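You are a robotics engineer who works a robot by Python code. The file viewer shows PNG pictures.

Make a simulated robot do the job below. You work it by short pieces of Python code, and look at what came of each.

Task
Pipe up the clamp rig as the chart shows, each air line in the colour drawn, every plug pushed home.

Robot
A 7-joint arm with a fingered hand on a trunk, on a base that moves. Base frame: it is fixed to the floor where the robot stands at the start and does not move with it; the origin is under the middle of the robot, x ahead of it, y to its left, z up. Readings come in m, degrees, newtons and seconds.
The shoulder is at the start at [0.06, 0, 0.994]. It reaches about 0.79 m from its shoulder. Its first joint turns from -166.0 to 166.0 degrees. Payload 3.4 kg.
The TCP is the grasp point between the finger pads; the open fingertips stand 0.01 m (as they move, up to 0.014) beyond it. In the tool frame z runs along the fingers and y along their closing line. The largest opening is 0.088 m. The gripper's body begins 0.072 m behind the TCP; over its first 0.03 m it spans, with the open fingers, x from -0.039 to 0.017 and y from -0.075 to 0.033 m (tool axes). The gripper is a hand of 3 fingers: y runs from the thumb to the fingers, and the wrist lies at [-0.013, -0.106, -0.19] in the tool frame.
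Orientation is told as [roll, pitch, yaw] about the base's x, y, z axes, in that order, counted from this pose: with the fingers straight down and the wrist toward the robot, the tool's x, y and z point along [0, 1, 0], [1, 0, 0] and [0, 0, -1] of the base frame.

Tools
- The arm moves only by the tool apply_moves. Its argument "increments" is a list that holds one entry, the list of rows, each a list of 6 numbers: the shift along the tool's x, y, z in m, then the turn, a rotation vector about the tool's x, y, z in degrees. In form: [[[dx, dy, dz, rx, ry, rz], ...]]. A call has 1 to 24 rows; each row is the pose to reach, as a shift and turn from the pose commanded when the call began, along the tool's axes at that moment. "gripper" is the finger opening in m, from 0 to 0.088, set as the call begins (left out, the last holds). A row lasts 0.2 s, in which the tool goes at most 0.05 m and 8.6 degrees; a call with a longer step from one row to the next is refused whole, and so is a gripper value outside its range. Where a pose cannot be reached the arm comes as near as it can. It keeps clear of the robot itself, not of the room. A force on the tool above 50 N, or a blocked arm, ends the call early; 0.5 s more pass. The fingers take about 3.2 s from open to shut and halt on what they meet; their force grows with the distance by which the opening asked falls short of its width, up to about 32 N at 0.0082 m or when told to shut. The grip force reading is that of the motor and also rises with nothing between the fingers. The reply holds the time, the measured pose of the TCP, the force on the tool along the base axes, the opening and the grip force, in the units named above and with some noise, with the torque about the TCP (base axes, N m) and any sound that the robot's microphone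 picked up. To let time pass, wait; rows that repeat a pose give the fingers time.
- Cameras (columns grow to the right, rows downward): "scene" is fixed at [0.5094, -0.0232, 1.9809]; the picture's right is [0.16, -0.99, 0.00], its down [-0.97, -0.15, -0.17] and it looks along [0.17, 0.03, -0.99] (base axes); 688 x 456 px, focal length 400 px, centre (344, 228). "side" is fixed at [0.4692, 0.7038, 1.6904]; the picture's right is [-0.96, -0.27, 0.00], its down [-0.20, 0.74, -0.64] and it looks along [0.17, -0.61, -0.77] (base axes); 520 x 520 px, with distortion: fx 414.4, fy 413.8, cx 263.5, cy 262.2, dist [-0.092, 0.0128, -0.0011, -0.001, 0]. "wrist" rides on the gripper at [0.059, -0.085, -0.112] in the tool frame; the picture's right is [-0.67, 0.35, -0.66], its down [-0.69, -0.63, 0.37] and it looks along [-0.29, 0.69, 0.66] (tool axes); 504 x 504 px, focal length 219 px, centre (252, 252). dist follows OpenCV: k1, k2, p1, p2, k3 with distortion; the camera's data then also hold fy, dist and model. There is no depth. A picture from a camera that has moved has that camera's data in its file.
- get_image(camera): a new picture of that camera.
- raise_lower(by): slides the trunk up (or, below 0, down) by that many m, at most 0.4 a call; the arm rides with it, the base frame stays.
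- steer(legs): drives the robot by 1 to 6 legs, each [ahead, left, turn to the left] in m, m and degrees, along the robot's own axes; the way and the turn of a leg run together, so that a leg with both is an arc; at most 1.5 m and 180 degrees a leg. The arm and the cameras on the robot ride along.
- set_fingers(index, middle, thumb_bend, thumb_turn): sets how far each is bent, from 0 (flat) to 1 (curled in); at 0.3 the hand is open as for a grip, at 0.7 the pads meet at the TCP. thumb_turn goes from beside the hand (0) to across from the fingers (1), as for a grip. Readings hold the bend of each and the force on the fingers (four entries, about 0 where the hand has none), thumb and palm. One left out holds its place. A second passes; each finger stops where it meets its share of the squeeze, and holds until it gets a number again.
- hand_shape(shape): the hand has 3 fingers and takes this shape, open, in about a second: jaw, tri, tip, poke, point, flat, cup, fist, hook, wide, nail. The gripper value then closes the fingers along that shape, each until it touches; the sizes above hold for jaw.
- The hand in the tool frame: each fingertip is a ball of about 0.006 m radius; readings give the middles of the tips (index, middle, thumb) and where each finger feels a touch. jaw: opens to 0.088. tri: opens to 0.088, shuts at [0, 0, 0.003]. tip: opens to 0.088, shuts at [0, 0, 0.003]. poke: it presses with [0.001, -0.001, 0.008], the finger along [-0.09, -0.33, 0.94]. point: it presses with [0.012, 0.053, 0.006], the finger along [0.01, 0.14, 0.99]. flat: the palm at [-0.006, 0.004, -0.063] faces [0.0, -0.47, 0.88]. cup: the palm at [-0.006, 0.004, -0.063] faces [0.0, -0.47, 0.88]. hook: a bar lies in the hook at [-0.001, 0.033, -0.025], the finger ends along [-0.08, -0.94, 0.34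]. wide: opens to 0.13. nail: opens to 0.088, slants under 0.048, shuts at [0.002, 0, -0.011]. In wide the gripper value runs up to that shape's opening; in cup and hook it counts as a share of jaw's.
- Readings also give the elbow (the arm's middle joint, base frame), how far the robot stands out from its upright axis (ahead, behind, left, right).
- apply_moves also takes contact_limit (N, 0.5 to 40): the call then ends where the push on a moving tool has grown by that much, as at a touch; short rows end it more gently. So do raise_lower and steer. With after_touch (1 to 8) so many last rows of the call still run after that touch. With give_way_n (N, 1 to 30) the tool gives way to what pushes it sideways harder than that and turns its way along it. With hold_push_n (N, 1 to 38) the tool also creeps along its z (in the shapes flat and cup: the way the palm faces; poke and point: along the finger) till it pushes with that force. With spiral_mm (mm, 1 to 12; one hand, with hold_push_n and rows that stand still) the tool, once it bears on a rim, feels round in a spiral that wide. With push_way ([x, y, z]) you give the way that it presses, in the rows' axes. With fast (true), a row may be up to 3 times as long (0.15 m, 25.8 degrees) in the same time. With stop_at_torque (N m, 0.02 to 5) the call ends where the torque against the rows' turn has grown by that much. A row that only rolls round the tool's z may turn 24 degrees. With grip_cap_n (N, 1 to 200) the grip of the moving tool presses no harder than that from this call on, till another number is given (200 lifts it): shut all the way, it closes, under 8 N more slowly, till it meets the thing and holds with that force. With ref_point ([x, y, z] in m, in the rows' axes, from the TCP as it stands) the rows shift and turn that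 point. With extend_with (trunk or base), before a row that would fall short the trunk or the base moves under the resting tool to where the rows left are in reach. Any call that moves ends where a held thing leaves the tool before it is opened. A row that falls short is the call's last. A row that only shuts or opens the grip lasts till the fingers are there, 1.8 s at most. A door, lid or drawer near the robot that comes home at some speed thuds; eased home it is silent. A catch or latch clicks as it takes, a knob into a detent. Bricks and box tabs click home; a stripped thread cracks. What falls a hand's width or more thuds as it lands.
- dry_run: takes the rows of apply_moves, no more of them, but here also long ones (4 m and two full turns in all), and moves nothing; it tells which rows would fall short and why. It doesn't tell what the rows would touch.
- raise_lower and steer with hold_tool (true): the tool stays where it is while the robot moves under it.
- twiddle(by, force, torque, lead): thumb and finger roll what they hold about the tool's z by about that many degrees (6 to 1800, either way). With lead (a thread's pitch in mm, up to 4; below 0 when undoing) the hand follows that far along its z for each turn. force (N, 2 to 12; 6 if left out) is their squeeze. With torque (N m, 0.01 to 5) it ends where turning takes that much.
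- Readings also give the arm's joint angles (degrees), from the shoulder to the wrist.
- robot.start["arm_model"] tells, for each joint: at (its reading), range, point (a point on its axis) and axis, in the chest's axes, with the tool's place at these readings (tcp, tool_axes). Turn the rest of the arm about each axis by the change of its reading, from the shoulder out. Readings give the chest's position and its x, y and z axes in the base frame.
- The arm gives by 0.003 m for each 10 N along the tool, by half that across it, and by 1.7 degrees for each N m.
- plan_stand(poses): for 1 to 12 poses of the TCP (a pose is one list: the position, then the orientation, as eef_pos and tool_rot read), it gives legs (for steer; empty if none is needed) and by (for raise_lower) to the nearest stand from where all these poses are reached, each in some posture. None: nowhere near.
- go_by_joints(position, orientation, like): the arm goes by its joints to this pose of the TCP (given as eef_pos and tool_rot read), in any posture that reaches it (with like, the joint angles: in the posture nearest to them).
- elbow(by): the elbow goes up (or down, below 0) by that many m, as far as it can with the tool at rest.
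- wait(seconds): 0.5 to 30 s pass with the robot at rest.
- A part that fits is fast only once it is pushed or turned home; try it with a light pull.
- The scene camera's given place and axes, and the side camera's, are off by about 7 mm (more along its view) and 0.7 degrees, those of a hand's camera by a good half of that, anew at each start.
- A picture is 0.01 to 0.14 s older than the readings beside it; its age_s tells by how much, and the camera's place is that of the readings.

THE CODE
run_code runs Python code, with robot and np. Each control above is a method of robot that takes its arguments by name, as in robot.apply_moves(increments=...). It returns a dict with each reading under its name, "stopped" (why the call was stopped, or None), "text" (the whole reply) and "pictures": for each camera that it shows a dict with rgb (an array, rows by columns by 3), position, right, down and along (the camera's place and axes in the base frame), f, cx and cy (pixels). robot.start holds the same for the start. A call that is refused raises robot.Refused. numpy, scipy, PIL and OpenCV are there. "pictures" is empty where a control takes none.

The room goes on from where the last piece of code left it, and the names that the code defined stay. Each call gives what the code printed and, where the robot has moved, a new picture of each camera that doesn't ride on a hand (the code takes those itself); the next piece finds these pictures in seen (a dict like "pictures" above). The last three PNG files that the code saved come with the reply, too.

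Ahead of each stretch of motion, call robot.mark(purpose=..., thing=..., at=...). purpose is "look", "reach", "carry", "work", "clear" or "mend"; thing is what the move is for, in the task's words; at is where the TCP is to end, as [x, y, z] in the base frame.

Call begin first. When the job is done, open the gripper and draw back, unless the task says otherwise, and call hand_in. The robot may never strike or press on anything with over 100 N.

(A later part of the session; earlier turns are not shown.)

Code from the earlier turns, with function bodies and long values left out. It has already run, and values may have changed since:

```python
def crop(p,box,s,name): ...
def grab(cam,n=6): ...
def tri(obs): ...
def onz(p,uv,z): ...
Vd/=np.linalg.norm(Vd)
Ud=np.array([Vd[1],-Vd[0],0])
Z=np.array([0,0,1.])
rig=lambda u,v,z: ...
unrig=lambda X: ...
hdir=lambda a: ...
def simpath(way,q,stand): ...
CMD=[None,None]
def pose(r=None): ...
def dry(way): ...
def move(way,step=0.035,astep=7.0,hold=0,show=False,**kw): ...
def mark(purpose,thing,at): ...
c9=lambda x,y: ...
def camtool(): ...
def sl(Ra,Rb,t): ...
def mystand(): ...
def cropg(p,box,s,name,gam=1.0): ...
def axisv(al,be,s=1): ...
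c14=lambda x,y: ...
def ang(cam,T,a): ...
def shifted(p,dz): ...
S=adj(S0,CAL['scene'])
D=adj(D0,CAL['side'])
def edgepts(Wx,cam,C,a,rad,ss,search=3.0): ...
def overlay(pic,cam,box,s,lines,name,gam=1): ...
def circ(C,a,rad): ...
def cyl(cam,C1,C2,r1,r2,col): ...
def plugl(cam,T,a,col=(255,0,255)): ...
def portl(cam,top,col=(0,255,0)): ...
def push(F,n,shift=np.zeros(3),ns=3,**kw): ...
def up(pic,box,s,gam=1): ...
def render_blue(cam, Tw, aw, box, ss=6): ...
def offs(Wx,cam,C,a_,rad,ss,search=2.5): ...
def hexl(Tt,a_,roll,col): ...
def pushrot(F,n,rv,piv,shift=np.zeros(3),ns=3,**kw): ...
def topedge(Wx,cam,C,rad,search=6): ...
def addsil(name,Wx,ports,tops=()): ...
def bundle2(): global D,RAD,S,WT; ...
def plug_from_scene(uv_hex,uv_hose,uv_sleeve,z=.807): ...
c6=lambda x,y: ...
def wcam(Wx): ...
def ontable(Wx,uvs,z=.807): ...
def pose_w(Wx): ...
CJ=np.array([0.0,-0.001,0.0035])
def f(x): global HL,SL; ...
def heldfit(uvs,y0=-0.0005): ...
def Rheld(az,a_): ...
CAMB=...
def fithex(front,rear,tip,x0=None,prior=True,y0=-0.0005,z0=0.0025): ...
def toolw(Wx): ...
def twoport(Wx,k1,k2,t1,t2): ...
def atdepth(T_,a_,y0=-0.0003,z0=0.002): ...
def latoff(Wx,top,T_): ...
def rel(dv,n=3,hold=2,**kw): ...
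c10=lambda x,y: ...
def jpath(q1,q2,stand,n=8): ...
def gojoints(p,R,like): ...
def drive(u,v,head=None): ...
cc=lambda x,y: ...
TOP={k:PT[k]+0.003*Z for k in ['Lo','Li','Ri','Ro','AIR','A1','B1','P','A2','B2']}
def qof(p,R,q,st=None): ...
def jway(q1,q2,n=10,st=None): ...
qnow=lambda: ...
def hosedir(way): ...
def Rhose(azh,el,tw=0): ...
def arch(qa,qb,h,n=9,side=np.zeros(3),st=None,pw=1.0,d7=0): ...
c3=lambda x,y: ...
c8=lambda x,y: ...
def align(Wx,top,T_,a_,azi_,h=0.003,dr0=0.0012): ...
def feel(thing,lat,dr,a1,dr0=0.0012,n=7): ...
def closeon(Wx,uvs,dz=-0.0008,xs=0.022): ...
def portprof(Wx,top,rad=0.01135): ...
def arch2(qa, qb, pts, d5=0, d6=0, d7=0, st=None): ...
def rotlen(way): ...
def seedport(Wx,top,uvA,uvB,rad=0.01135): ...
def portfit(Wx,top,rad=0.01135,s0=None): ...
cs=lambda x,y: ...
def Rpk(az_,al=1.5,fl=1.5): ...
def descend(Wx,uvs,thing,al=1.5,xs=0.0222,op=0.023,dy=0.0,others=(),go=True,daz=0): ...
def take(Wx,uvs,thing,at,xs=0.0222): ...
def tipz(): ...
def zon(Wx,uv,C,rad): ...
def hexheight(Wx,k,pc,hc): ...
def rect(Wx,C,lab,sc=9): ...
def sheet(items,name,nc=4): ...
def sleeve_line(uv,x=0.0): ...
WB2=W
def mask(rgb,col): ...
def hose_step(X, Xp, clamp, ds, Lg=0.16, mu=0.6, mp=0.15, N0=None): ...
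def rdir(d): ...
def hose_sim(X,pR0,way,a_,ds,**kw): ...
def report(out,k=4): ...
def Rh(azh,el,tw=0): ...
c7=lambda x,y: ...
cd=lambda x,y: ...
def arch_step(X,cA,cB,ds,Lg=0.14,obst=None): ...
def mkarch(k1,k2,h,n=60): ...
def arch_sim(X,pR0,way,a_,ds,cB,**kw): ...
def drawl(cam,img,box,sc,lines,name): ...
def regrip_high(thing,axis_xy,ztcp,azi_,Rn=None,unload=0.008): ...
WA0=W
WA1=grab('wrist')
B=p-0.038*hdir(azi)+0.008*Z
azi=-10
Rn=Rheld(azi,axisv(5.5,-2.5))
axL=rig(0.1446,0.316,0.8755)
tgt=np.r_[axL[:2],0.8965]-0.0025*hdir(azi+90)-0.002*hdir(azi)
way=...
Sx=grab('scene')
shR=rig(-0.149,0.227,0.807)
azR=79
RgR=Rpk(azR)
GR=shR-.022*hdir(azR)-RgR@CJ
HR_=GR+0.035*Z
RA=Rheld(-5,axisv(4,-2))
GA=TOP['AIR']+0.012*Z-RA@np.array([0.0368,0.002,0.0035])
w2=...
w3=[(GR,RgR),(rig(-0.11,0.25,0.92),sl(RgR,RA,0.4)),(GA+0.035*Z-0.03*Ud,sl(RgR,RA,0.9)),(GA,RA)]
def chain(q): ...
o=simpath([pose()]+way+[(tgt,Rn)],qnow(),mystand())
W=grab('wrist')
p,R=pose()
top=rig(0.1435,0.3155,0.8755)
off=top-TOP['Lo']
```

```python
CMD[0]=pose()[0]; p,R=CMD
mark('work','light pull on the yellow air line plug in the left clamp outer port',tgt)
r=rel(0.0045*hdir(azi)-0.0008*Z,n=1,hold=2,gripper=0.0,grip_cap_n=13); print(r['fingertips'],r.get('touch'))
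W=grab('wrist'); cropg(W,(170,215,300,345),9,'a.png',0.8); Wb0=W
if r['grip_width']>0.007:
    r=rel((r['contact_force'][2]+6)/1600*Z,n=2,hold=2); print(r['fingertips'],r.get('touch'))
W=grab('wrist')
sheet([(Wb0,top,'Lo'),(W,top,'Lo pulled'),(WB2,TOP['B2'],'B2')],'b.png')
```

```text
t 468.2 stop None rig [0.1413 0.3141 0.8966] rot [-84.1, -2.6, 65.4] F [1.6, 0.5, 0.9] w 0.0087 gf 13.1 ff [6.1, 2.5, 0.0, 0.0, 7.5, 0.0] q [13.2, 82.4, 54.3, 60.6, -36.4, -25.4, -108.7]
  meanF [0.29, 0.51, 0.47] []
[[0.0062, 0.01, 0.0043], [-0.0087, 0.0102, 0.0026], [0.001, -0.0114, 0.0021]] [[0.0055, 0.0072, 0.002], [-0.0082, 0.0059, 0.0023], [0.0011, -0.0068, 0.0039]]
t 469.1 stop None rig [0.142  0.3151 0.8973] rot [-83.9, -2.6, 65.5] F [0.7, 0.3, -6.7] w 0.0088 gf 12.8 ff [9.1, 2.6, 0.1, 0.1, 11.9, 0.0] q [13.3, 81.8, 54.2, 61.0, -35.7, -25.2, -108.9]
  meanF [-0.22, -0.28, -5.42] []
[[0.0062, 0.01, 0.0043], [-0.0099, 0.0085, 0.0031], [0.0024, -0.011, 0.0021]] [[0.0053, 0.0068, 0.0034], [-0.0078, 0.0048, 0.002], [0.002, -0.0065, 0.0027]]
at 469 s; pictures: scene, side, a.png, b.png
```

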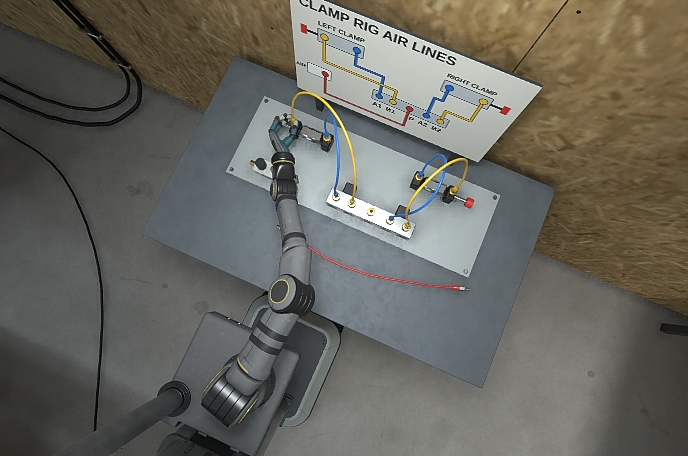

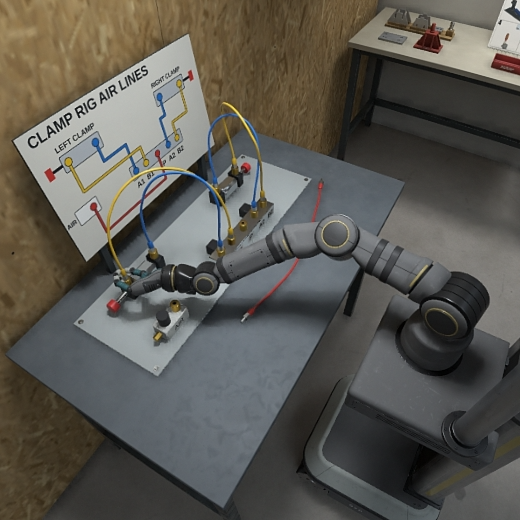

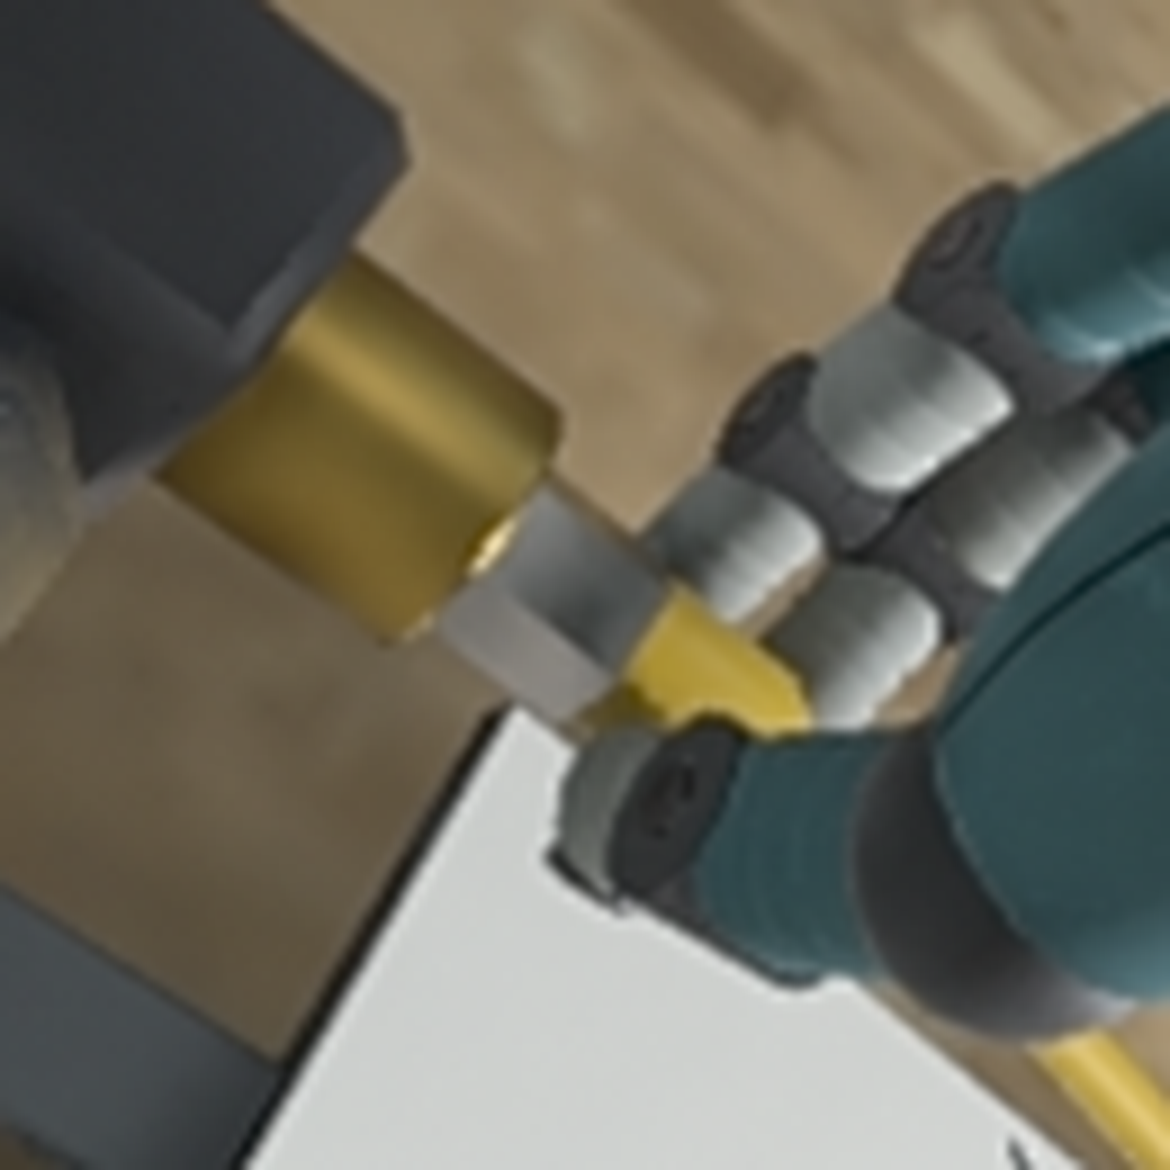

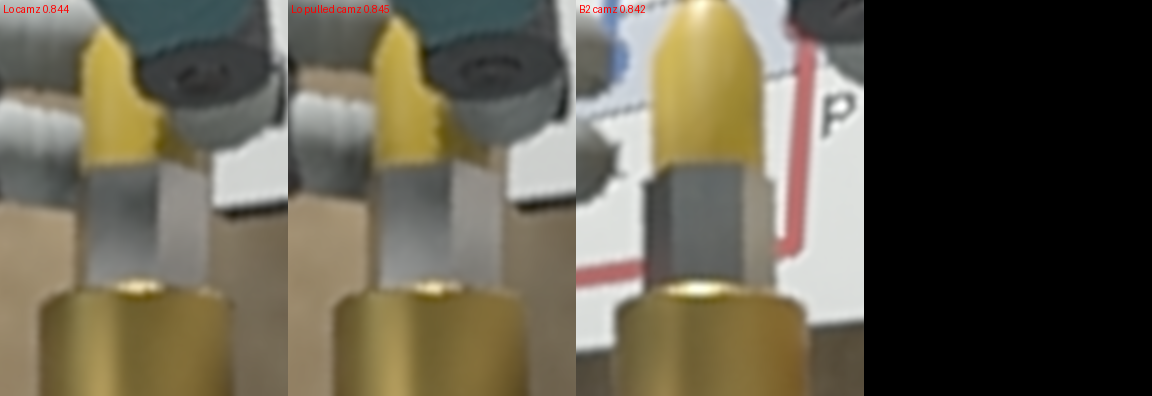

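```python
cs=lambda x,y:(265+x/16,212+y/16)
shR,azR=plug_from_scene(cs(272,272),cs(480,415),cs(352,322)); print(unrig(shR),azR)
Sx=grab('scene'); mr=mask(Sx['rgb'].astype(np.uint8),'r')
pts=[unrig(shR-0.034*hdir(azR))]
for x in range(312,458,12):
    ys=np.where(mr[240:300,x])[0]+240
    if len(ys): pts.append(unrig(onz(S,(x+0.5,ys.mean()+0.5),0.804)))
pts.append(unrig(onz(S,(140+988/3,120+508/3),0.807))); pts=np.array(pts); print(pts[[0,3,6,9,-1]])
s=np.r_[0,np.cumsum(np.linalg.norm(np.diff(pts,axis=0),axis=1))]; print('len',s[-1])
nR=21; dsR=s[-1]/nR; ss=np.linspace(0,s[-1],nR+1)
XR=np.array([np.interp(ss,s,pts[:,i]) for i in range(3)]).T; XR=np.vstack([2*XR[0]-XR[1],XR]); XR[-3:,2]=0.8065
RgR=Rpk(azR); GR=shR-.022*hdir(azR)-RgR@CJ; GR[2]=0.8115; HR_=GR+0.035*Z
Rtop=Rhose(-90,15,45)
cands={'direct':[(rig(-0.11,0.25,0.92),sl(RgR,RA,0.4)),(GA+0.035*Z-0.03*Ud,sl(RgR,RA,0.9)),(GA,RA)],
'lift':[(rig(-0.25,0.24,1.08),sl(RgR,Rtop,0.5)),(rig(-0.27,0.25,1.29),Rtop),(rig(-0.08,0.25,1.2),sl(Rtop,RA,0.4)),(GA+0.08*Z-0.01*Ud-0.01*Vd,RA),(GA,RA)],
'lift2':[(rig(-0.24,0.22,1.02),sl(RgR,RA,0.4)),(rig(-0.26,0.22,1.22),sl(RgR,RA,0.65)),(rig(-0.08,0.23,1.16),sl(RgR,RA,0.85)),(GA+0.08*Z-0.01*Ud-0.01*Vd,RA),(GA,RA)]}
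ap=axisv(4,-2)
for n_,w_ in cands.items():
    for Lg,mu,mp in [(0.18,1.0,0.8),(0.16,0.7,0.4)]:
        oY=hose_sim(XR,(GR,RgR),w_,ap,dsR,mu=mu,mp=mp,Lg=Lg); print(n_,Lg); report(oY,10); print(oY[-1][::3].round(3).tolist())
    o=simpath([(GR,RgR)]+w_,np.array([52.9,63.7,81.1,126.2,68.5,-64.7,-84.6]),mystand()); print(o[0],o[1],o[2],o[3].min(0),o[3].max(0))
```

```text
shoulder [-0.1496  0.2309  0.807 ] az 79.55081707126591
[-0.1496  0.2309  0.807 ] 79.55081707126591
[[-0.1557  0.1974  0.807 ]
 [-0.1787  0.0348  0.804 ]
 [-0.1706 -0.0774  0.804 ]
 [-0.1425 -0.1802  0.804 ]
 [-0.0904 -0.35    0.807 ]]
len 0.5614822062214393
direct 0.18
hand [-0.15  0.2   0.83] tip [-0.09  -0.35   0.807] az -73 el 1 | red d 0.001 z 0.804 v -0.06 top 0.83
hand [-0.07  0.27  0.95] tip [-0.094 -0.245  0.806] az -97 el -9 | red d 0.034 z 0.806 v -0.26 top 0.98
hand [-0.01  0.31  0.93] tip [-0.085 -0.182  0.806] az -99 el -13 | red d 0.053 z 0.806 v -0.19 top 0.99
[[-0.007, 0.306, 0.904], [-0.011, 0.279, 0.975], [-0.023, 0.202, 0.982], [-0.035, 0.129, 0.951], [-0.046, 0.061, 0.909], [-0.057, -0.008, 0.868], [-0.069, -0.08, 0.834], [-0.081, -0.156, 0.812]]
direct 0.16
hand [-0.15  0.2   0.83] tip [-0.09  -0.35   0.807] az -73 el 0 | red d 0.001 z 0.803 v -0.12 top 0.83
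hand [-0.07  0.27  0.95] tip [-0.098 -0.239  0.806] az -99 el -4 | red d 0.031 z 0.806 v -0.24 top 0.97
hand [-0.01  0.31  0.93] tip [-0.087 -0.178  0.806] az -99 el -10 | red d 0.052 z 0.806 v -0.18 top 0.99
[[-0.007, 0.306, 0.904], [-0.011, 0.28, 0.975], [-0.024, 0.203, 0.982], [-0.036, 0.132, 0.947], [-0.046, 0.066, 0.902], [-0.058, -0.001, 0.86], [-0.07, -0.074, 0.828], [-0.082, -0.152, 0.811]]
[  28.8176   58.9188   50.1282  110.697   -27.0605  -49.1855 -113.034 ] 17.953444716279932 8.965603082089585e-05 [  28.8176   47.0113   50.1282  110.697   -27.0605  -66.579  -113.3935] [ 48.9262  62.9399  80.4732 129.0466  61.2454 -49.1855 -83.7032]
lift 0.18
hand [-0.16  0.2   0.83] tip [-0.09  -0.35   0.807] az -72 el 1 | red d 0.002 z 0.804 v -0.21 top 0.83
hand [-0.21  0.22  0.97] tip [-0.103 -0.306  0.806] az -75 el -3 | red d 0.001 z 0.823 v -0.16 top 0.97
hand [-0.25  0.23  1.11] tip [-0.134 -0.213  0.806] az -70 el -24 | red d 0.002 z 0.809 v -0.21 top 1.11
hand [-0.27  0.24  1.26] tip [-0.202 -0.036  0.807] az -68 el -62 | red d 0.048 z 0.807 v -0.03 top 1.27
hand [-0.16  0.24  1.25] tip [-0.232  0.034  0.806] az -163 el -73 | red d 0.001 z 1.196 v 0.11 top 1.26
hand [-0.06  0.26  1.15] tip [-0.232  0.034  0.806] az -177 el -48 | red d 0.004 z 0.893 v 0.03 top 1.18
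hand [-0.02  0.3   1.01] tip [-0.232  0.034  0.806] az -176 el -36 | red d 0.006 z 0.863 v 0.03 top 1.09
hand [-0.01  0.31  0.93] tip [-0.232  0.034  0.806] az -179 el -11 | red d 0.002 z 0.820 v 0.03 top 1.01
[[-0.007, 0.306, 0.904], [-0.004, 0.288, 0.98], [0.003, 0.217, 1.012], [-0.0, 0.142, 0.987], [-0.021, 0.087, 0.934], [-0.064, 0.053, 0.875], [-0.128, 0.038, 0.831], [-0.206, 0.034, 0.81]]
lift 0.16
hand [-0.16  0.2   0.83] tip [-0.09  -0.35   0.807] az -72 el 0 | red d 0.002 z 0.804 v -0.21 top 0.83
hand [-0.21  0.22  0.97] tip [-0.105 -0.301  0.807] az -75 el -0 | red d 0.000 z 0.812 v -0.18 top 0.97
hand [-0.25  0.23  1.11] tip [-0.137 -0.208  0.806] az -70 el -20 | red d 0.002 z 0.806 v -0.21 top 1.11
hand [-0.27  0.24  1.26] tip [-0.206 -0.034  0.807] az -68 el -61 | red d 0.051 z 0.807 v -0.03 top 1.27
hand [-0.16  0.24  1.25] tip [-0.237  0.037  0.806] az -168 el -69 | red d 0.001 z 1.229 v 0.14 top 1.26
hand [-0.06  0.26  1.15] tip [-0.236  0.037  0.806] az -176 el -42 | red d 0.006 z 0.880 v 0.05 top 1.18
hand [-0.02  0.3   1.01] tip [-0.237  0.037  0.806] az -175 el -21 | red d 0.006 z 0.836 v 0.05 top 1.08
hand [-0.01  0.31  0.93] tip [-0.237  0.037  0.806] az -177 el -1 | red d 0.007 z 0.809 v 0.03 top 1.00
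[[-0.007, 0.306, 0.904], [-0.002, 0.286, 0.979], [0.009, 0.211, 0.998], [0.009, 0.141, 0.962], [-0.013, 0.091, 0.904], [-0.061, 0.059, 0.849], [-0.131, 0.043, 0.814], [-0.21, 0.038, 0.807]]
[  48.0653  101.8264   80.6959  110.692   -17.6134  -32.1436 -170.9776] 0.0 0.06619706031763217 [  26.2263   52.1339   80.6959  110.692   -17.6134 -115.     -172.    ] [ 69.5816 101.8264 147.     143.0176  87.5621 -32.1436 -78.9832]
lift2 0.18
hand [-0.16  0.2   0.83] tip [-0.09  -0.35   0.807] az -72 el 1 | red d 0.002 z 0.804 v -0.21 top 0.83
hand [-0.21  0.21  0.97] tip [-0.101 -0.311  0.806] az -77 el -6 | red d 0.001 z 0.858 v -0.10 top 0.98
hand [-0.25  0.21  1.12] tip [-0.129 -0.203  0.806] az -75 el -34 | red d 0.002 z 0.844 v -0.15 top 1.14
hand [-0.21  0.22  1.22] tip [-0.169 -0.045  0.806] az -96 el -69 | red d 0.002 z 1.086 v 0.05 top 1.24
hand [-0.07  0.23  1.16] tip [-0.169 -0.045  0.806] az -137 el -61 | red d 0.004 z 0.847 v -0.03 top 1.20
hand [-0.02  0.29  1.02] tip [-0.169 -0.045  0.806] az -145 el -42 | red d 0.006 z 0.819 v -0.04 top 1.10
hand [-0.01  0.31  0.93] tip [-0.169 -0.045  0.806] az -155 el -14 | red d 0.004 z 0.809 v -0.04 top 1.01
[[-0.007, 0.306, 0.904], [-0.002, 0.289, 0.98], [0.012, 0.219, 1.012], [0.019, 0.144, 0.989], [0.008, 0.084, 0.938], [-0.023, 0.037, 0.881], [-0.077, -0.001, 0.836], [-0.146, -0.034, 0.812]]
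lift2 0.16
hand [-0.16  0.2   0.83] tip [-0.09  -0.35   0.807] az -72 el 0 | red d 0.002 z 0.804 v -0.21 top 0.83
hand [-0.21  0.21  0.97] tip [-0.104 -0.305  0.806] az -77 el -1 | red d 0.001 z 0.829 v -0.13 top 0.98
hand [-0.25  0.21  1.12] tip [-0.13  -0.201  0.807] az -76 el -31 | red d 0.001 z 0.831 v -0.16 top 1.14
hand [-0.21  0.22  1.22] tip [-0.169 -0.041  0.807] az -100 el -68 | red d 0.000 z 1.154 v 0.08 top 1.24
hand [-0.07  0.23  1.16] tip [-0.169 -0.041  0.806] az -143 el -57 | red d 0.003 z 0.834 v -0.03 top 1.20
hand [-0.02  0.29  1.02] tip [-0.169 -0.041  0.806] az -151 el -27 | red d 0.006 z 0.815 v -0.03 top 1.09
hand [-0.01  0.31  0.93] tip [-0.169 -0.041  0.806] az -155 el -2 | red d 0.007 z 0.807 v -0.04 top 1.00
[[-0.007, 0.306, 0.904], [0.0, 0.286, 0.979], [0.022, 0.214, 0.997], [0.033, 0.145, 0.961], [0.023, 0.09, 0.904], [-0.013, 0.044, 0.849], [-0.073, 0.004, 0.815], [-0.145, -0.03, 0.807]]
[  47.8295  100.4761   79.9989  110.6893  -18.369   -32.5063 -168.8778] 0.0 0.04682989487723449 [  47.456    49.3562   77.5085  110.6893  -18.369  -108.0546 -172.    ] [ 77.7973 100.4761 147.     147.      81.0257 -32.5063 -80.8683]
at 469 s; pictures: none, as the robot has not moved
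```

```python
p,R=pose()
B=p-0.04*hdir(azi)+0.03*Z
w1=[(B,R),(rig(0.04,0.30,0.975),sl(R,RgR,0.12))]
qM=simpath([pose()]+w1,qnow(),mystand())[0]; print(qM)
for seed in ([-4.4,18.6,12.6,126.2,96.7,-17.8,-75.8],[-25,20,-10,126,110,-12,-80]):
    qH=qof(HR_,RgR,np.array(seed))[0]; print('qH',qH)
    for pp,RR in jway(qM,qH,8):
        c=unrig(pp+CAMB@RR.T); print(unrig(pp),c.min(0))
    for n_ in ('lift',):
        o=simpath([(HR_,RgR),(GR,RgR)]+cands[n_],qH,mystand()); print(n_,o[0],o[1],o[2]); print(o[3][::3].round(0))
```

```text
[  25.9963   54.5111   57.8273  101.157     2.674   -41.5488 -118.9917]
qH [ -4.2379  17.9826  12.9018 126.4397  97.5813 -17.6347 -76.9519]
[0.04  0.3   0.975] [-0.135   0.2415  0.9124]
[0.0128 0.296  0.9235] [-0.1695  0.2518  0.8982]
[-0.0182  0.2817  0.8838] [-0.2005  0.2588  0.8904]
[-0.0504  0.2622  0.8567] [-0.2265  0.2655  0.8908]
[-0.0818  0.2423  0.8412] [-0.245   0.2695  0.898 ]
[-0.1103  0.2258  0.8356] [-0.256   0.2697  0.9104]
[-0.1343  0.2146  0.8379] [-0.2577  0.269   0.9288]
[-0.1525  0.2089  0.8465] [-0.2516  0.2656  0.9529]
lift [-24.2896  42.6982 -10.0969 110.6864 -17.1201 -63.8296 -71.7339] 3.7492120450650077 0.0001894119016488104
[[  -7.   24.   10.  126.   78.  -18.  -57.]
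 [ -10.    8.   13.  137.   75.  -23.  -53.]
 [ -18.  -22.   15.  143.  117.  -30.  -94.]
 [ -26.  -37.   13.  135.  128.  -44. -114.]
 [ -30.  -40.   13.  119.  127.  -51. -129.]
 [ -29.  -41.   12.  120.  119.  -43. -132.]
 [ -16.  -27.   10.  122.   89.  -20. -115.]
 [ -24.  -10.   -3.  119.   27.  -21.  -70.]
 [ -26.   -1.   -9.  121.   -0.  -31.  -57.]
 [ -25.   10.  -10.  121.  -13.  -42.  -59.]
 [ -25.   23.  -11.  118.  -21.  -53.  -66.]
 [ -24.   43.  -10.  111.  -17.  -64.  -72.]]
qH [-26.2706  17.8336 -10.381  126.4205 106.3908 -11.9195 -81.8498]
[0.04  0.3   0.975] [-0.135   0.2415  0.9124]
[0.0062 0.3007 0.9037] [-0.1758  0.253   0.8855]
[-0.0305  0.2835  0.8539] [-0.2119  0.2576  0.8695]
[-0.0657  0.2584  0.8255] [-0.2392  0.2616  0.8677]
[-0.0969  0.2343  0.815 ] [-0.2559  0.2658  0.8774]
[-0.1225  0.2171  0.8174] [-0.2639  0.2664  0.8952]
[-0.1412  0.209   0.8287] [-0.2616  0.2673  0.9202]
[-0.1525  0.209   0.8465] [-0.2515  0.2656  0.953 ]
lift [-44.3693  48.3626 -32.6372 110.689  -11.5046 -67.1129 -57.668 ] 3.7692185857018217 0.00018161811998406796
[[ -32.   25.  -16.  126.   75.   -9.  -48.]
 [ -36.    9.  -14.  137.   75.  -20.  -51.]
 [ -44.  -22.   -8.  143.  107.  -38.  -88.]
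 [ -49.  -36.   -2.  135.  115.  -53. -106.]
 [ -51.  -38.    2.  119.  114.  -61. -122.]
 [ -51.  -40.    2.  120.  106.  -55. -126.]
 [ -46.  -28.  -11.  122.   82.  -31. -117.]
 [ -50.  -12.  -27.  119.   33.  -24.  -80.]
 [ -55.   -1.  -37.  121.    0.  -31.  -58.]
 [ -52.   12.  -38.  121.  -15.  -43.  -52.]
 [ -49.   28.  -38.  118.  -20.  -56.  -55.]
 [ -44.   48.  -33.  111.  -12.  -67.  -58.]]
at 469 s; pictures: none, as the robot has not moved
```

```python
w1=[(B,R),(rig(0.02,0.29,0.97),sl(R,RgR,0.25)),(rig(-0.08,0.24,0.96),sl(R,RgR,0.6))]
qM=simpath([pose()]+w1,qnow(),mystand())[0]; print(qM)
qH=qof(HR_,RgR,np.array([-4.4,18.6,12.6,126.2,96.7,-17.8,-75.8]))[0]
for pp,RR in jway(qM,qH,8):
    c=unrig(pp+CAMB@RR.T); print(unrig(pp),c.min(0))
Rtop=Rhose(-90,10,30)
cands={'lift3':[(rig(-0.20,0.28,1.08),sl(RgR,Rtop,0.5)),(rig(-0.24,0.31,1.29),Rtop),(rig(-0.08,0.28,1.2),sl(Rtop,RA,0.4)),(GA+0.08*Z-0.01*Ud-0.005*Vd,RA),(GA,RA)]}
for n_,w_ in cands.items():
    for Lg,mu,mp in [(0.18,1.0,0.8),(0.16,0.7,0.4)]:
        oY=hose_sim(XR,(GR,RgR),w_,ap,dsR,mu=mu,mp=mp,Lg=Lg); print(n_,Lg); report(oY,12); print(oY[-1][::3].round(3).tolist())
    o=simpath([(HR_,RgR),(GR,RgR)]+w_,qH,mystand()); print(o[0],o[1],o[2]); print(o[3][::3].round(0))
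print('mast',unrig(np.array(tri([(S,(176,398)),(D,(471,433))])[0])))
```

```text
[  43.3029   41.3808   79.2061  121.0087   57.6028  -56.1501 -104.9526]
[-0.08  0.24  0.96] [-0.2477  0.2855  0.9857]
[-0.0997  0.2443  0.9117] [-0.261   0.2903  0.957 ]
[-0.1189  0.2411  0.8753] [-0.2706  0.2904  0.9368]
[-0.1352  0.2336  0.8505] [-0.2756  0.2875  0.9248]
[-0.147   0.2248  0.8363] [-0.2756  0.2828  0.9206]
[-0.1538  0.2169  0.8316] [-0.271   0.2774  0.9241]
[-0.1555  0.2115  0.8353] [-0.2626  0.2717  0.9349]
[-0.1525  0.2089  0.8465] [-0.2516  0.2656  0.9529]
lift3 0.18
hand [-0.16  0.2   0.83] tip [-0.09  -0.35   0.807] az -73 el 1 | red d 0.001 z 0.803 v -0.16 top 0.83
hand [-0.19  0.25  1.01] tip [-0.11  -0.264  0.806] az -79 el -7 | red d 0.002 z 0.869 v -0.04 top 1.01
hand [-0.22  0.28  1.19] tip [-0.148 -0.105  0.806] az -75 el -39 | red d 0.002 z 0.811 v -0.10 top 1.19
hand [-0.17  0.29  1.26] tip [-0.203  0.079  0.806] az -154 el -78 | red d 0.006 z 1.133 v 0.13 top 1.26
hand [-0.06  0.28  1.14] tip [-0.203  0.079  0.806] az 172 el -42 | red d 0.006 z 0.841 v 0.08 top 1.17
hand [-0.01  0.3   0.96] tip [-0.203  0.079  0.806] az 170 el -15 | red d 0.008 z 0.816 v 0.08 top 1.04
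hand [-0.01  0.31  0.93] tip [-0.203  0.079  0.805] az 170 el -6 | red d 0.007 z 0.810 v 0.08 top 1.01
[[-0.007, 0.306, 0.904], [-0.001, 0.289, 0.98], [0.018, 0.22, 1.011], [0.026, 0.146, 0.984], [0.011, 0.093, 0.927], [-0.032, 0.066, 0.866], [-0.099, 0.062, 0.823], [-0.177, 0.074, 0.808]]
lift3 0.16
hand [-0.16  0.2   0.83] tip [-0.09  -0.35   0.807] az -73 el 0 | red d 0.001 z 0.803 v -0.16 top 0.83
hand [-0.19  0.25  1.01] tip [-0.114 -0.256  0.806] az -78 el -1 | red d 0.001 z 0.841 v -0.06 top 1.01
hand [-0.22  0.28  1.19] tip [-0.151 -0.102  0.807] az -75 el -36 | red d 0.003 z 0.807 v -0.10 top 1.19
hand [-0.17  0.29  1.26] tip [-0.207  0.082  0.806] az -162 el -75 | red d 0.001 z 1.100 v 0.12 top 1.26
hand [-0.06  0.28  1.14] tip [-0.207  0.082  0.806] az 176 el -35 | red d 0.000 z 0.837 v 0.08 top 1.17
hand [-0.01  0.3   0.96] tip [-0.207  0.082  0.806] az 174 el -3 | red d 0.004 z 0.809 v 0.08 top 1.03
hand [-0.01  0.31  0.93] tip [-0.207  0.081  0.806] az 172 el -1 | red d 0.004 z 0.807 v 0.08 top 1.00
[[-0.007, 0.306, 0.904], [0.001, 0.287, 0.979], [0.026, 0.217, 1.0], [0.036, 0.147, 0.964], [0.019, 0.099, 0.904], [-0.029, 0.073, 0.847], [-0.101, 0.069, 0.813], [-0.181, 0.078, 0.807]]
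[ -9.1639  42.3884   6.6338 110.6856 -20.3787 -60.9978 -81.1259] 15.233145515892232 0.00019487287902984377
[[  -7.   24.   10.  126.   78.  -18.  -57.]
 [ -11.   11.   12.  131.   89.  -22.  -67.]
 [ -15.   -9.   17.  128.  127.  -33. -104.]
 [ -20.  -19.   18.  116.  137.  -48. -120.]
 [ -23.  -20.   20.   97.  138.  -61. -132.]
 [ -23.  -22.   21.   97.  133.  -57. -137.]
 [ -20.  -18.   15.  105.  122.  -37. -141.]
 [ -11.   -8.   16.  109.   90.  -20. -123.]
 [ -12.   -3.   13.  114.   39.  -20.  -86.]
 [ -11.    4.   11.  118.    7.  -30.  -69.]
 [  -9.   14.   10.  119.  -11.  -42.  -69.]
 [  -8.   28.    7.  116.  -22.  -53.  -77.]]
mast [-0.6862  0.274   0.872 ]
at 469 s; pictures: none, as the robot has not moved
```

```python
p,R=pose()
mark('clear','yellow air line plug in the left clamp outer port',B)
r=rel(-0.002*Z,n=1,hold=1,gripper=0.032,grip_cap_n=10)
WLo=grab('wrist'); topLo=top.copy()
CMD[0]=pose()[0]; p,R=CMD
w1=[(B,R),(rig(0.02,0.29,0.97),sl(R,RgR,0.25)),(rig(-0.07,0.245,0.965),sl(R,RgR,0.55))]
r=move(w1[:1],step=0.025)
mark('reach','red air line, left plug',GR)
r=move(w1[1:],step=0.033,astep=6.5)
H2=HR_+0.028*Z; qH=qof(H2,RgR,np.array([-4.4,16,12.6,126.2,100,-19,-80]))[0]
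zs=[unrig(pp) for pp,RR in jway(qnow(),qH,10)]; print(np.array(zs))
assert min(z[2] for z in zs)>0.85
r=gojoints(H2,RgR,qH)
r=move([(HR_,RgR)],step=0.015,hold=1)
W=grab('wrist'); cropg(W,(150,230,280,360),9,'a.png',0.8)
sheet([(WLo,topLo,'Lo'),(WB2,TOP['B2'],'B2')],'b.png')
```

```text
t 470.2 stop None rig [0.1402 0.314  0.899 ] rot [-84.2, -2.6, 65.5] F [-0.2, -1.3, 0.0] w 0.0314 gf 0.0 ff [0.1, 0.0, 0.0, 0.0, 0.0, 0.0] q [13.2, 81.8, 54.1, 61.0, -35.7, -25.4, -108.9]
  meanF None []
t 471.2 stop None rig [0.1036 0.3216 0.9259] rot [-84.2, -2.5, 65.4] F [0.7, -0.3, -0.3] w 0.0322 gf 0.1 ff [0.0, 0.0, 0.0, 0.0, 0.0, 0.1] q [17.0, 71.3, 52.0, 77.7, -23.2, -32.2, -115.3]
   off cmd [ 0.0008 -0.0007 -0.0014] [0.1255 0.2722 0.329 ]
t 473.9 stop None rig [-0.0695  0.2441  0.9651] rot [-35.3, -18.6, 14.2] F [-0.3, -0.5, -0.3] w 0.0322 gf 0.0 ff [0.0, 0.1, 0.0, 0.1, 0.0, 0.0] q [41.3, 41.6, 76.8, 119.9, 52.8, -55.0, -106.7]
   off cmd [ 0.0002 -0.001   0.0001] [0.2604 0.0482 0.3859]
[[-0.0687  0.2443  0.9651]
 [-0.0864  0.244   0.9268]
 [-0.104   0.2394  0.8968]
 [-0.1203  0.2323  0.8748]
 [-0.1342  0.2246  0.8601]
 [-0.145   0.2176  0.8522]
 [-0.1523  0.2122  0.8501]
 [-0.156   0.209   0.8534]
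 [-0.1559  0.208   0.8616]
 [-0.1525  0.209   0.8745]]
t 476.0 stop None rig [-0.1525  0.208   0.8747] rot [1.3, 1.5, -25.1] F [-0.6, -0.2, -0.1] w 0.0322 gf 0.0 ff [0.1, 0.0, 0.0, 0.0, 0.1, 0.1] q [-0.4, 13.8, 16.8, 125.7, 112.8, -19.1, -92.8]
t 477.1 stop None rig [-0.152   0.2107  0.848 ] rot [1.3, 1.4, -25.1] F [-0.1, 0.0, -0.6] w 0.0322 gf 0.1 ff [0.2, 0.0, 0.0, 0.1, 0.1, 0.1] q [-4.6, 18.3, 12.8, 126.1, 98.1, -17.8, -77.5]
   off cmd [0.001  0.0016 0.0015] [-0.2235 -0.0057  0.0295]
at 477 s; pictures: scene, side, a.png, b.png
```

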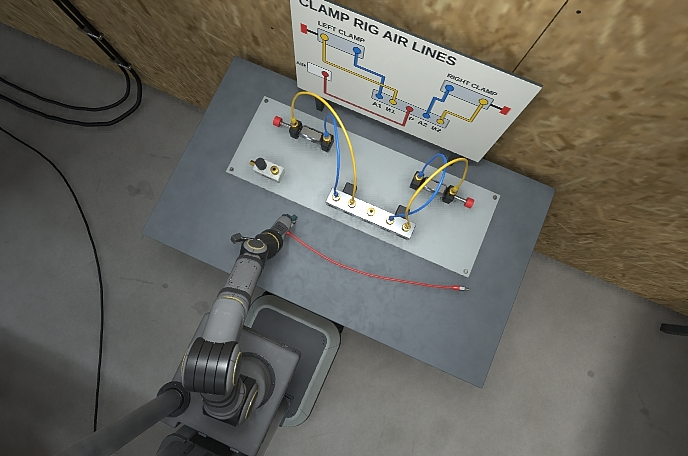

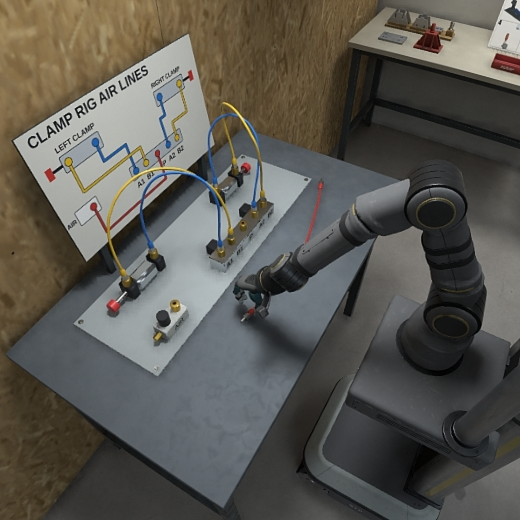

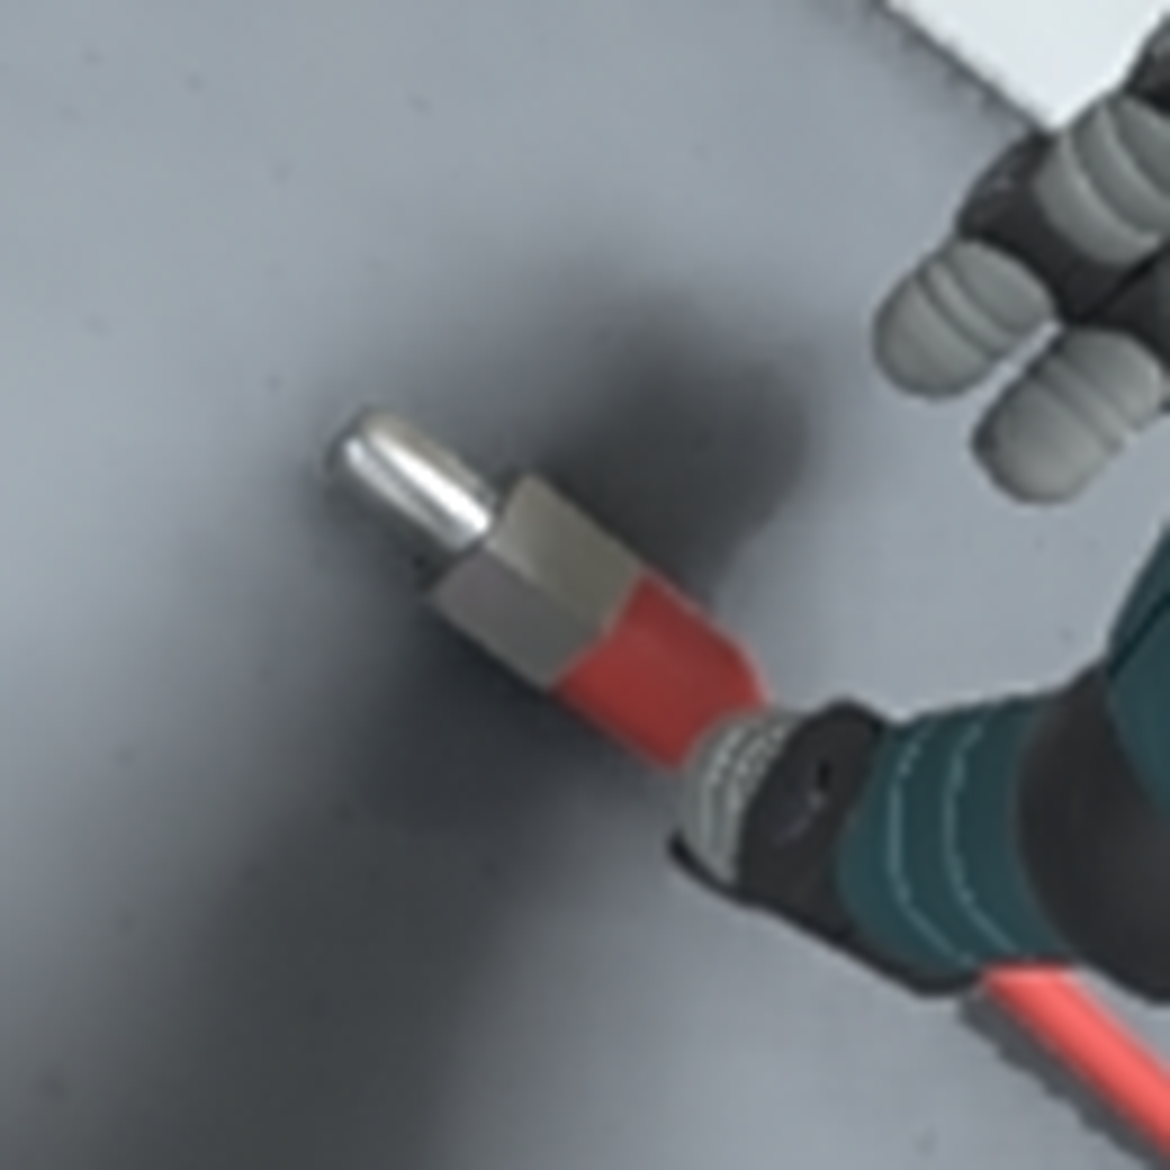

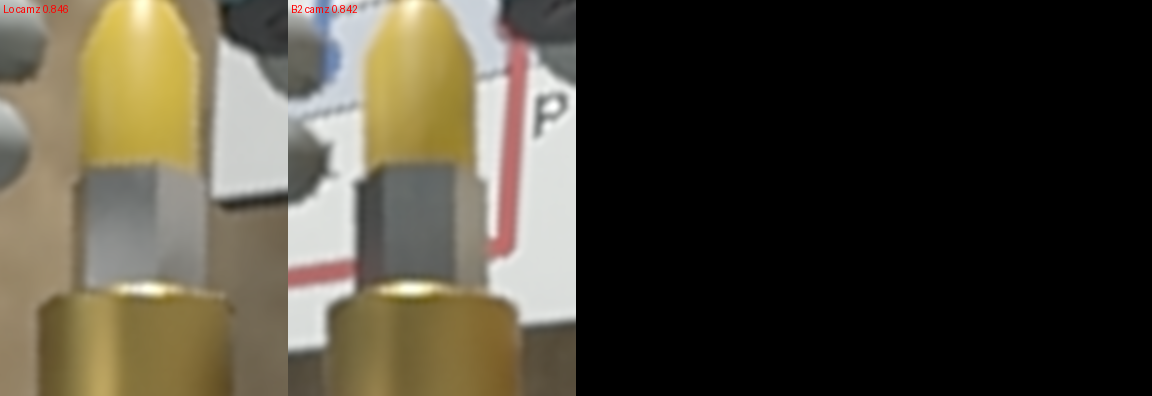

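```python
uvs=[cc(428,598),cc(485,543),cc(528,473),cc(548,690),cc(603,637),cc(647,570),cc(350,433)]
s5,a5=ontable(W,uvs)
assert np.linalg.norm(s5-shR)<0.006 and abs(a5-azR)<6
sh,az=descend(W,uvs,'red air line, left plug',dy=-0.0008)
W=grab('wrist'); cropg(W,(170,230,300,360),9,'a.png',0.8)
```

```text
shoulder [0.6616 0.1902 0.8069] axis [ 0.3853  0.9228 -0.0017] eul [179.3364   0.0963  67.3404] rms 0.5282712669816828
rig [-0.1486  0.2265  0.8069] az 82.01557379898036
shoulder [0.6616 0.1902 0.8069] axis [ 0.3853  0.9228 -0.0017] eul [179.3364   0.0963  67.3404] rms 0.5282712669816828
rig [-0.1486  0.2265  0.8069] az 82.01557379898036
cmd-meas [-0.0002 -0.0009 -0.0013]
t 478.7 stop None rig [-0.151   0.205   0.8118] rot [1.6, 1.5, -22.7] F [0.3, -0.4, -0.2] w 0.0238 gf 0.0 ff [0.1, 0.1, 0.0, 0.2, 0.1, 0.0] q [-4.3, 24.6, 11.0, 126.3, 72.0, -16.1, -54.6]
   off cmd [0.0006 0.0004 0.    ] [ 0.0922 -0.0385 -0.043 ]
t 479.9 stop None rig [-0.1519  0.2035  0.8101] rot [1.7, 1.2, -22.7] F [-0.5, -0.2, 4.6] w 0.0242 gf 0.1 ff [0.5, 3.4, 0.0, 0.1, 0.0, 0.0] q [-4.0, 24.9, 11.2, 126.3, 70.7, -16.4, -53.4]
  meanF [0.53, 0.43, 2.3] touch [[0.008, 0.0178, 0.0096], [-0.0122, 0.0152, 0.0094], None] | []
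at 480 s; pictures: scene, side, a.png
```

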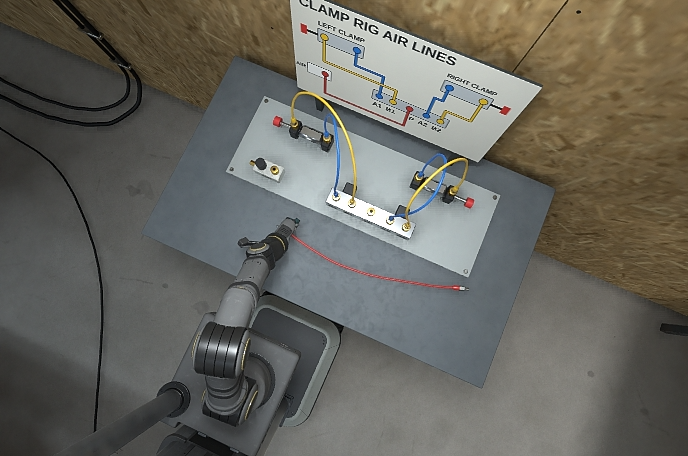

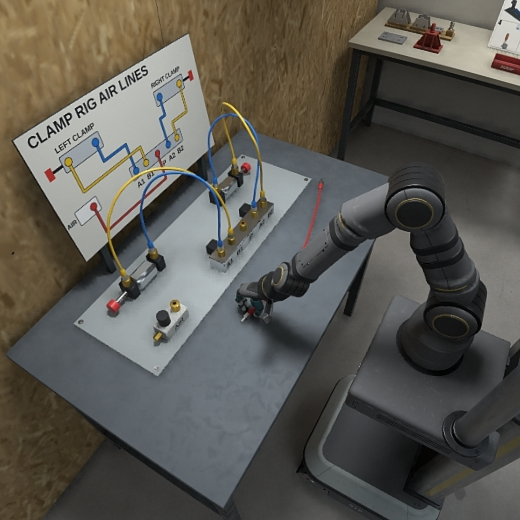

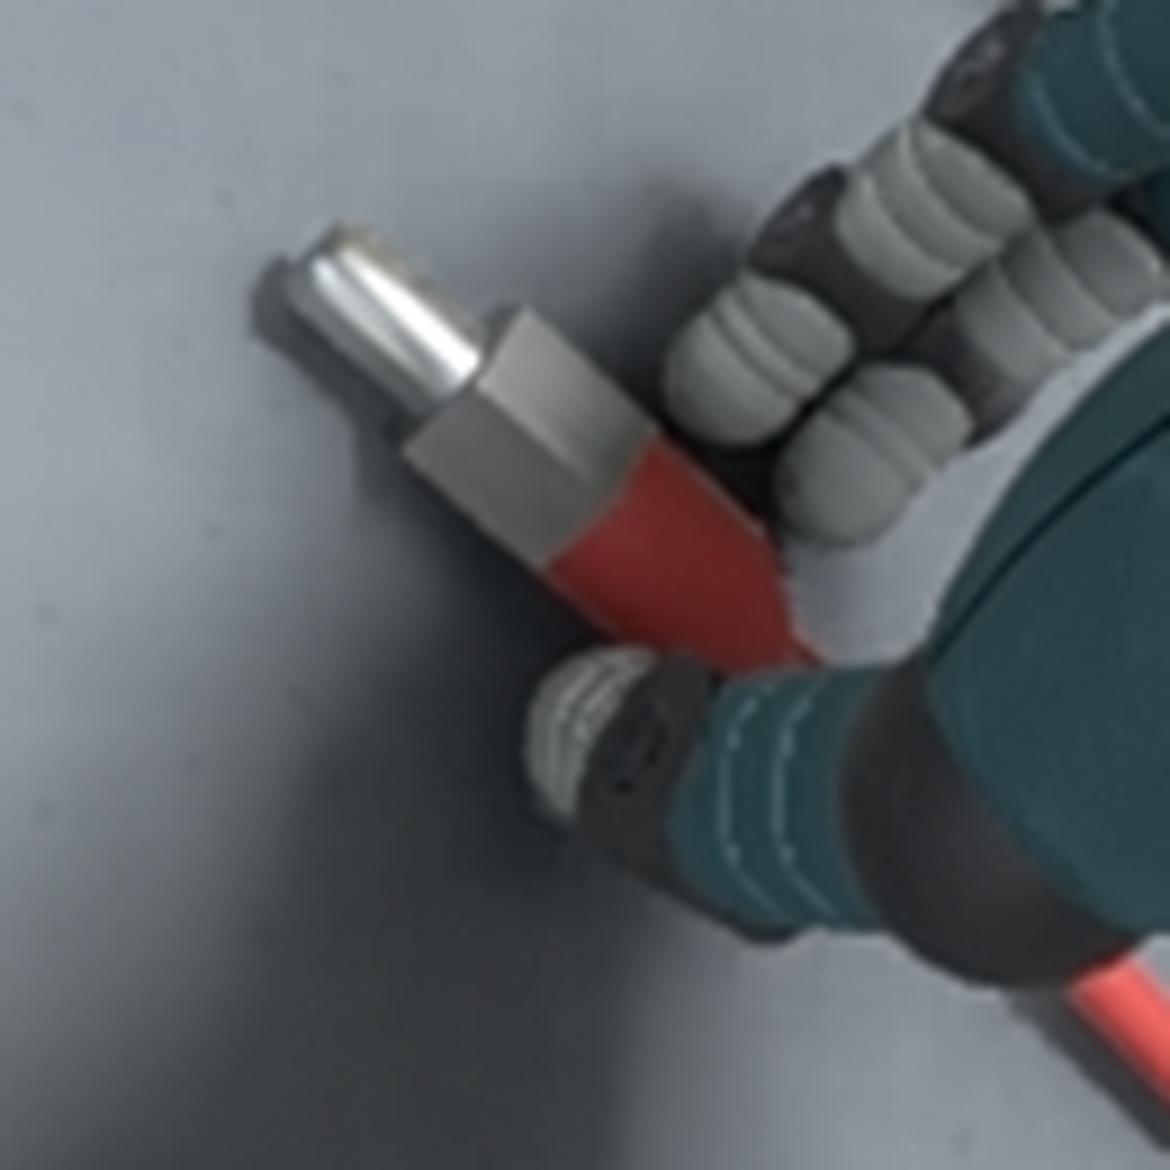

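```python
uvs=[c9(403,453),c9(472,385),c9(526,308),c9(541,570),c9(608,505),c9(658,432),c9(310,248)]
o=take(W,uvs,'red air line, plug to the AIR port',GA,xs=0.023)
W=grab('wrist'); cropg(W,(170,215,300,345),9,'a.png',0.8)
print(unrig(TOP['AIR']))
p,R=pose()
wR=[(rig(-0.20,0.28,1.08),sl(R,Rtop,0.5)),(rig(-0.25,0.31,1.285),Rtop),(rig(-0.08,0.28,1.2),sl(Rtop,RA,0.4)),(GA+0.08*Z-0.01*Ud-0.005*Vd,RA),(GA,RA)]
o=simpath([pose()]+wR,qnow(),mystand()); print(o[0],o[1],o[2]); print(dry(wR[:2])['text'][:60])
for pp,RR in wR[-2:]+[(GA-0.04*Z,RA)]: 
    c=unrig(pp+CAMB@RR.T); print(unrig(pp),c.min(0),c.max(0))
```

```text
shoulder [0.6607 0.1907 0.8071] axis [ 0.376   0.9266 -0.0035] eul [178.1168   0.1994  67.9123] rms 0.7529218537277128
rig [-0.1497  0.2267  0.8071] az 82.58751805776633
shoulder in tool [0.0238 0.0005 0.0046] [ 0.9996 -0.0101  0.0268]
t 482.4 stop None rig [-0.1531  0.206   0.8111] rot [1.8, 1.2, -22.7] F [-0.9, 1.3, 4.9] w 0.0149 gf 1.2 ff [4.8, 0.6, 0.0, 0.1, 0.7, 0.1] q [-4.2, 25.0, 11.2, 126.2, 70.7, -16.4, -53.3]
  meanF [-0.17, -0.18, 5.6] touch [[0.0065, 0.0118, 0.0092], [-0.0121, 0.0101, 0.009], [-0.0003, -0.0072, 0.0032]] | []
t 483.4 stop None rig [-0.1529  0.2057  0.8113] rot [1.7, 1.2, -22.8] F [0.5, -1.2, 4.6] w 0.0104 gf 9.5 ff [9.6, 1.7, 0.0, 0.1, 7.7, 0.0] q [-4.2, 25.0, 11.2, 126.2, 71.0, -16.5, -53.4]
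  meanF [0.44, -1.62, 4.03] []
[[0.0051, 0.0107, 0.0031], [-0.0091, 0.0093, 0.0033], [0.0003, -0.0099, 0.0021]] [[0.005, 0.0094, 0.0063], [-0.0079, 0.0055, 0.0024], [0.001, -0.0063, 0.0035]]
t 485.0 stop None rig [-0.1521  0.2056  0.8291] rot [1.6, 1.4, -22.7] F [-0.4, -0.4, -0.3] w 0.0112 gf 10.0 ff [5.8, 1.9, 0.1, 0.0, 8.0, 0.1] q [-6.1, 21.3, 9.4, 126.5, 83.2, -14.7, -65.1]
   off cmd [ 0.0008 -0.0003 -0.0022] [ 0.0537 -0.1308 -0.0429]
[[0.0051, 0.0107, 0.0031], [-0.0091, 0.0093, 0.0033], [0.0003, -0.0099, 0.0021]] [[0.0045, 0.0075, 0.0031], [-0.0086, 0.006, 0.0019], [0.0013, -0.0059, 0.0015]]
[-0.0055  0.3089  0.87  ]
[ -6.1268  43.0529   9.9563 110.3598 -21.0595 -60.4038 -83.0381] 17.197081490171115 0.0001889648280479958
every row is in reach
fingertips at the last pose, as now be
[-0.0167  0.3007  0.9988] [-0.1708  0.1987  0.9225] [-0.1312  0.2382  0.9593]
[-0.0067  0.3057  0.9188] [-0.1608  0.2037  0.8425] [-0.1212  0.2432  0.8793]
[-0.0067  0.3057  0.8788] [-0.1608  0.2037  0.8025] [-0.1212  0.2432  0.8393]
at 485 s; pictures: scene, side, a.png
```

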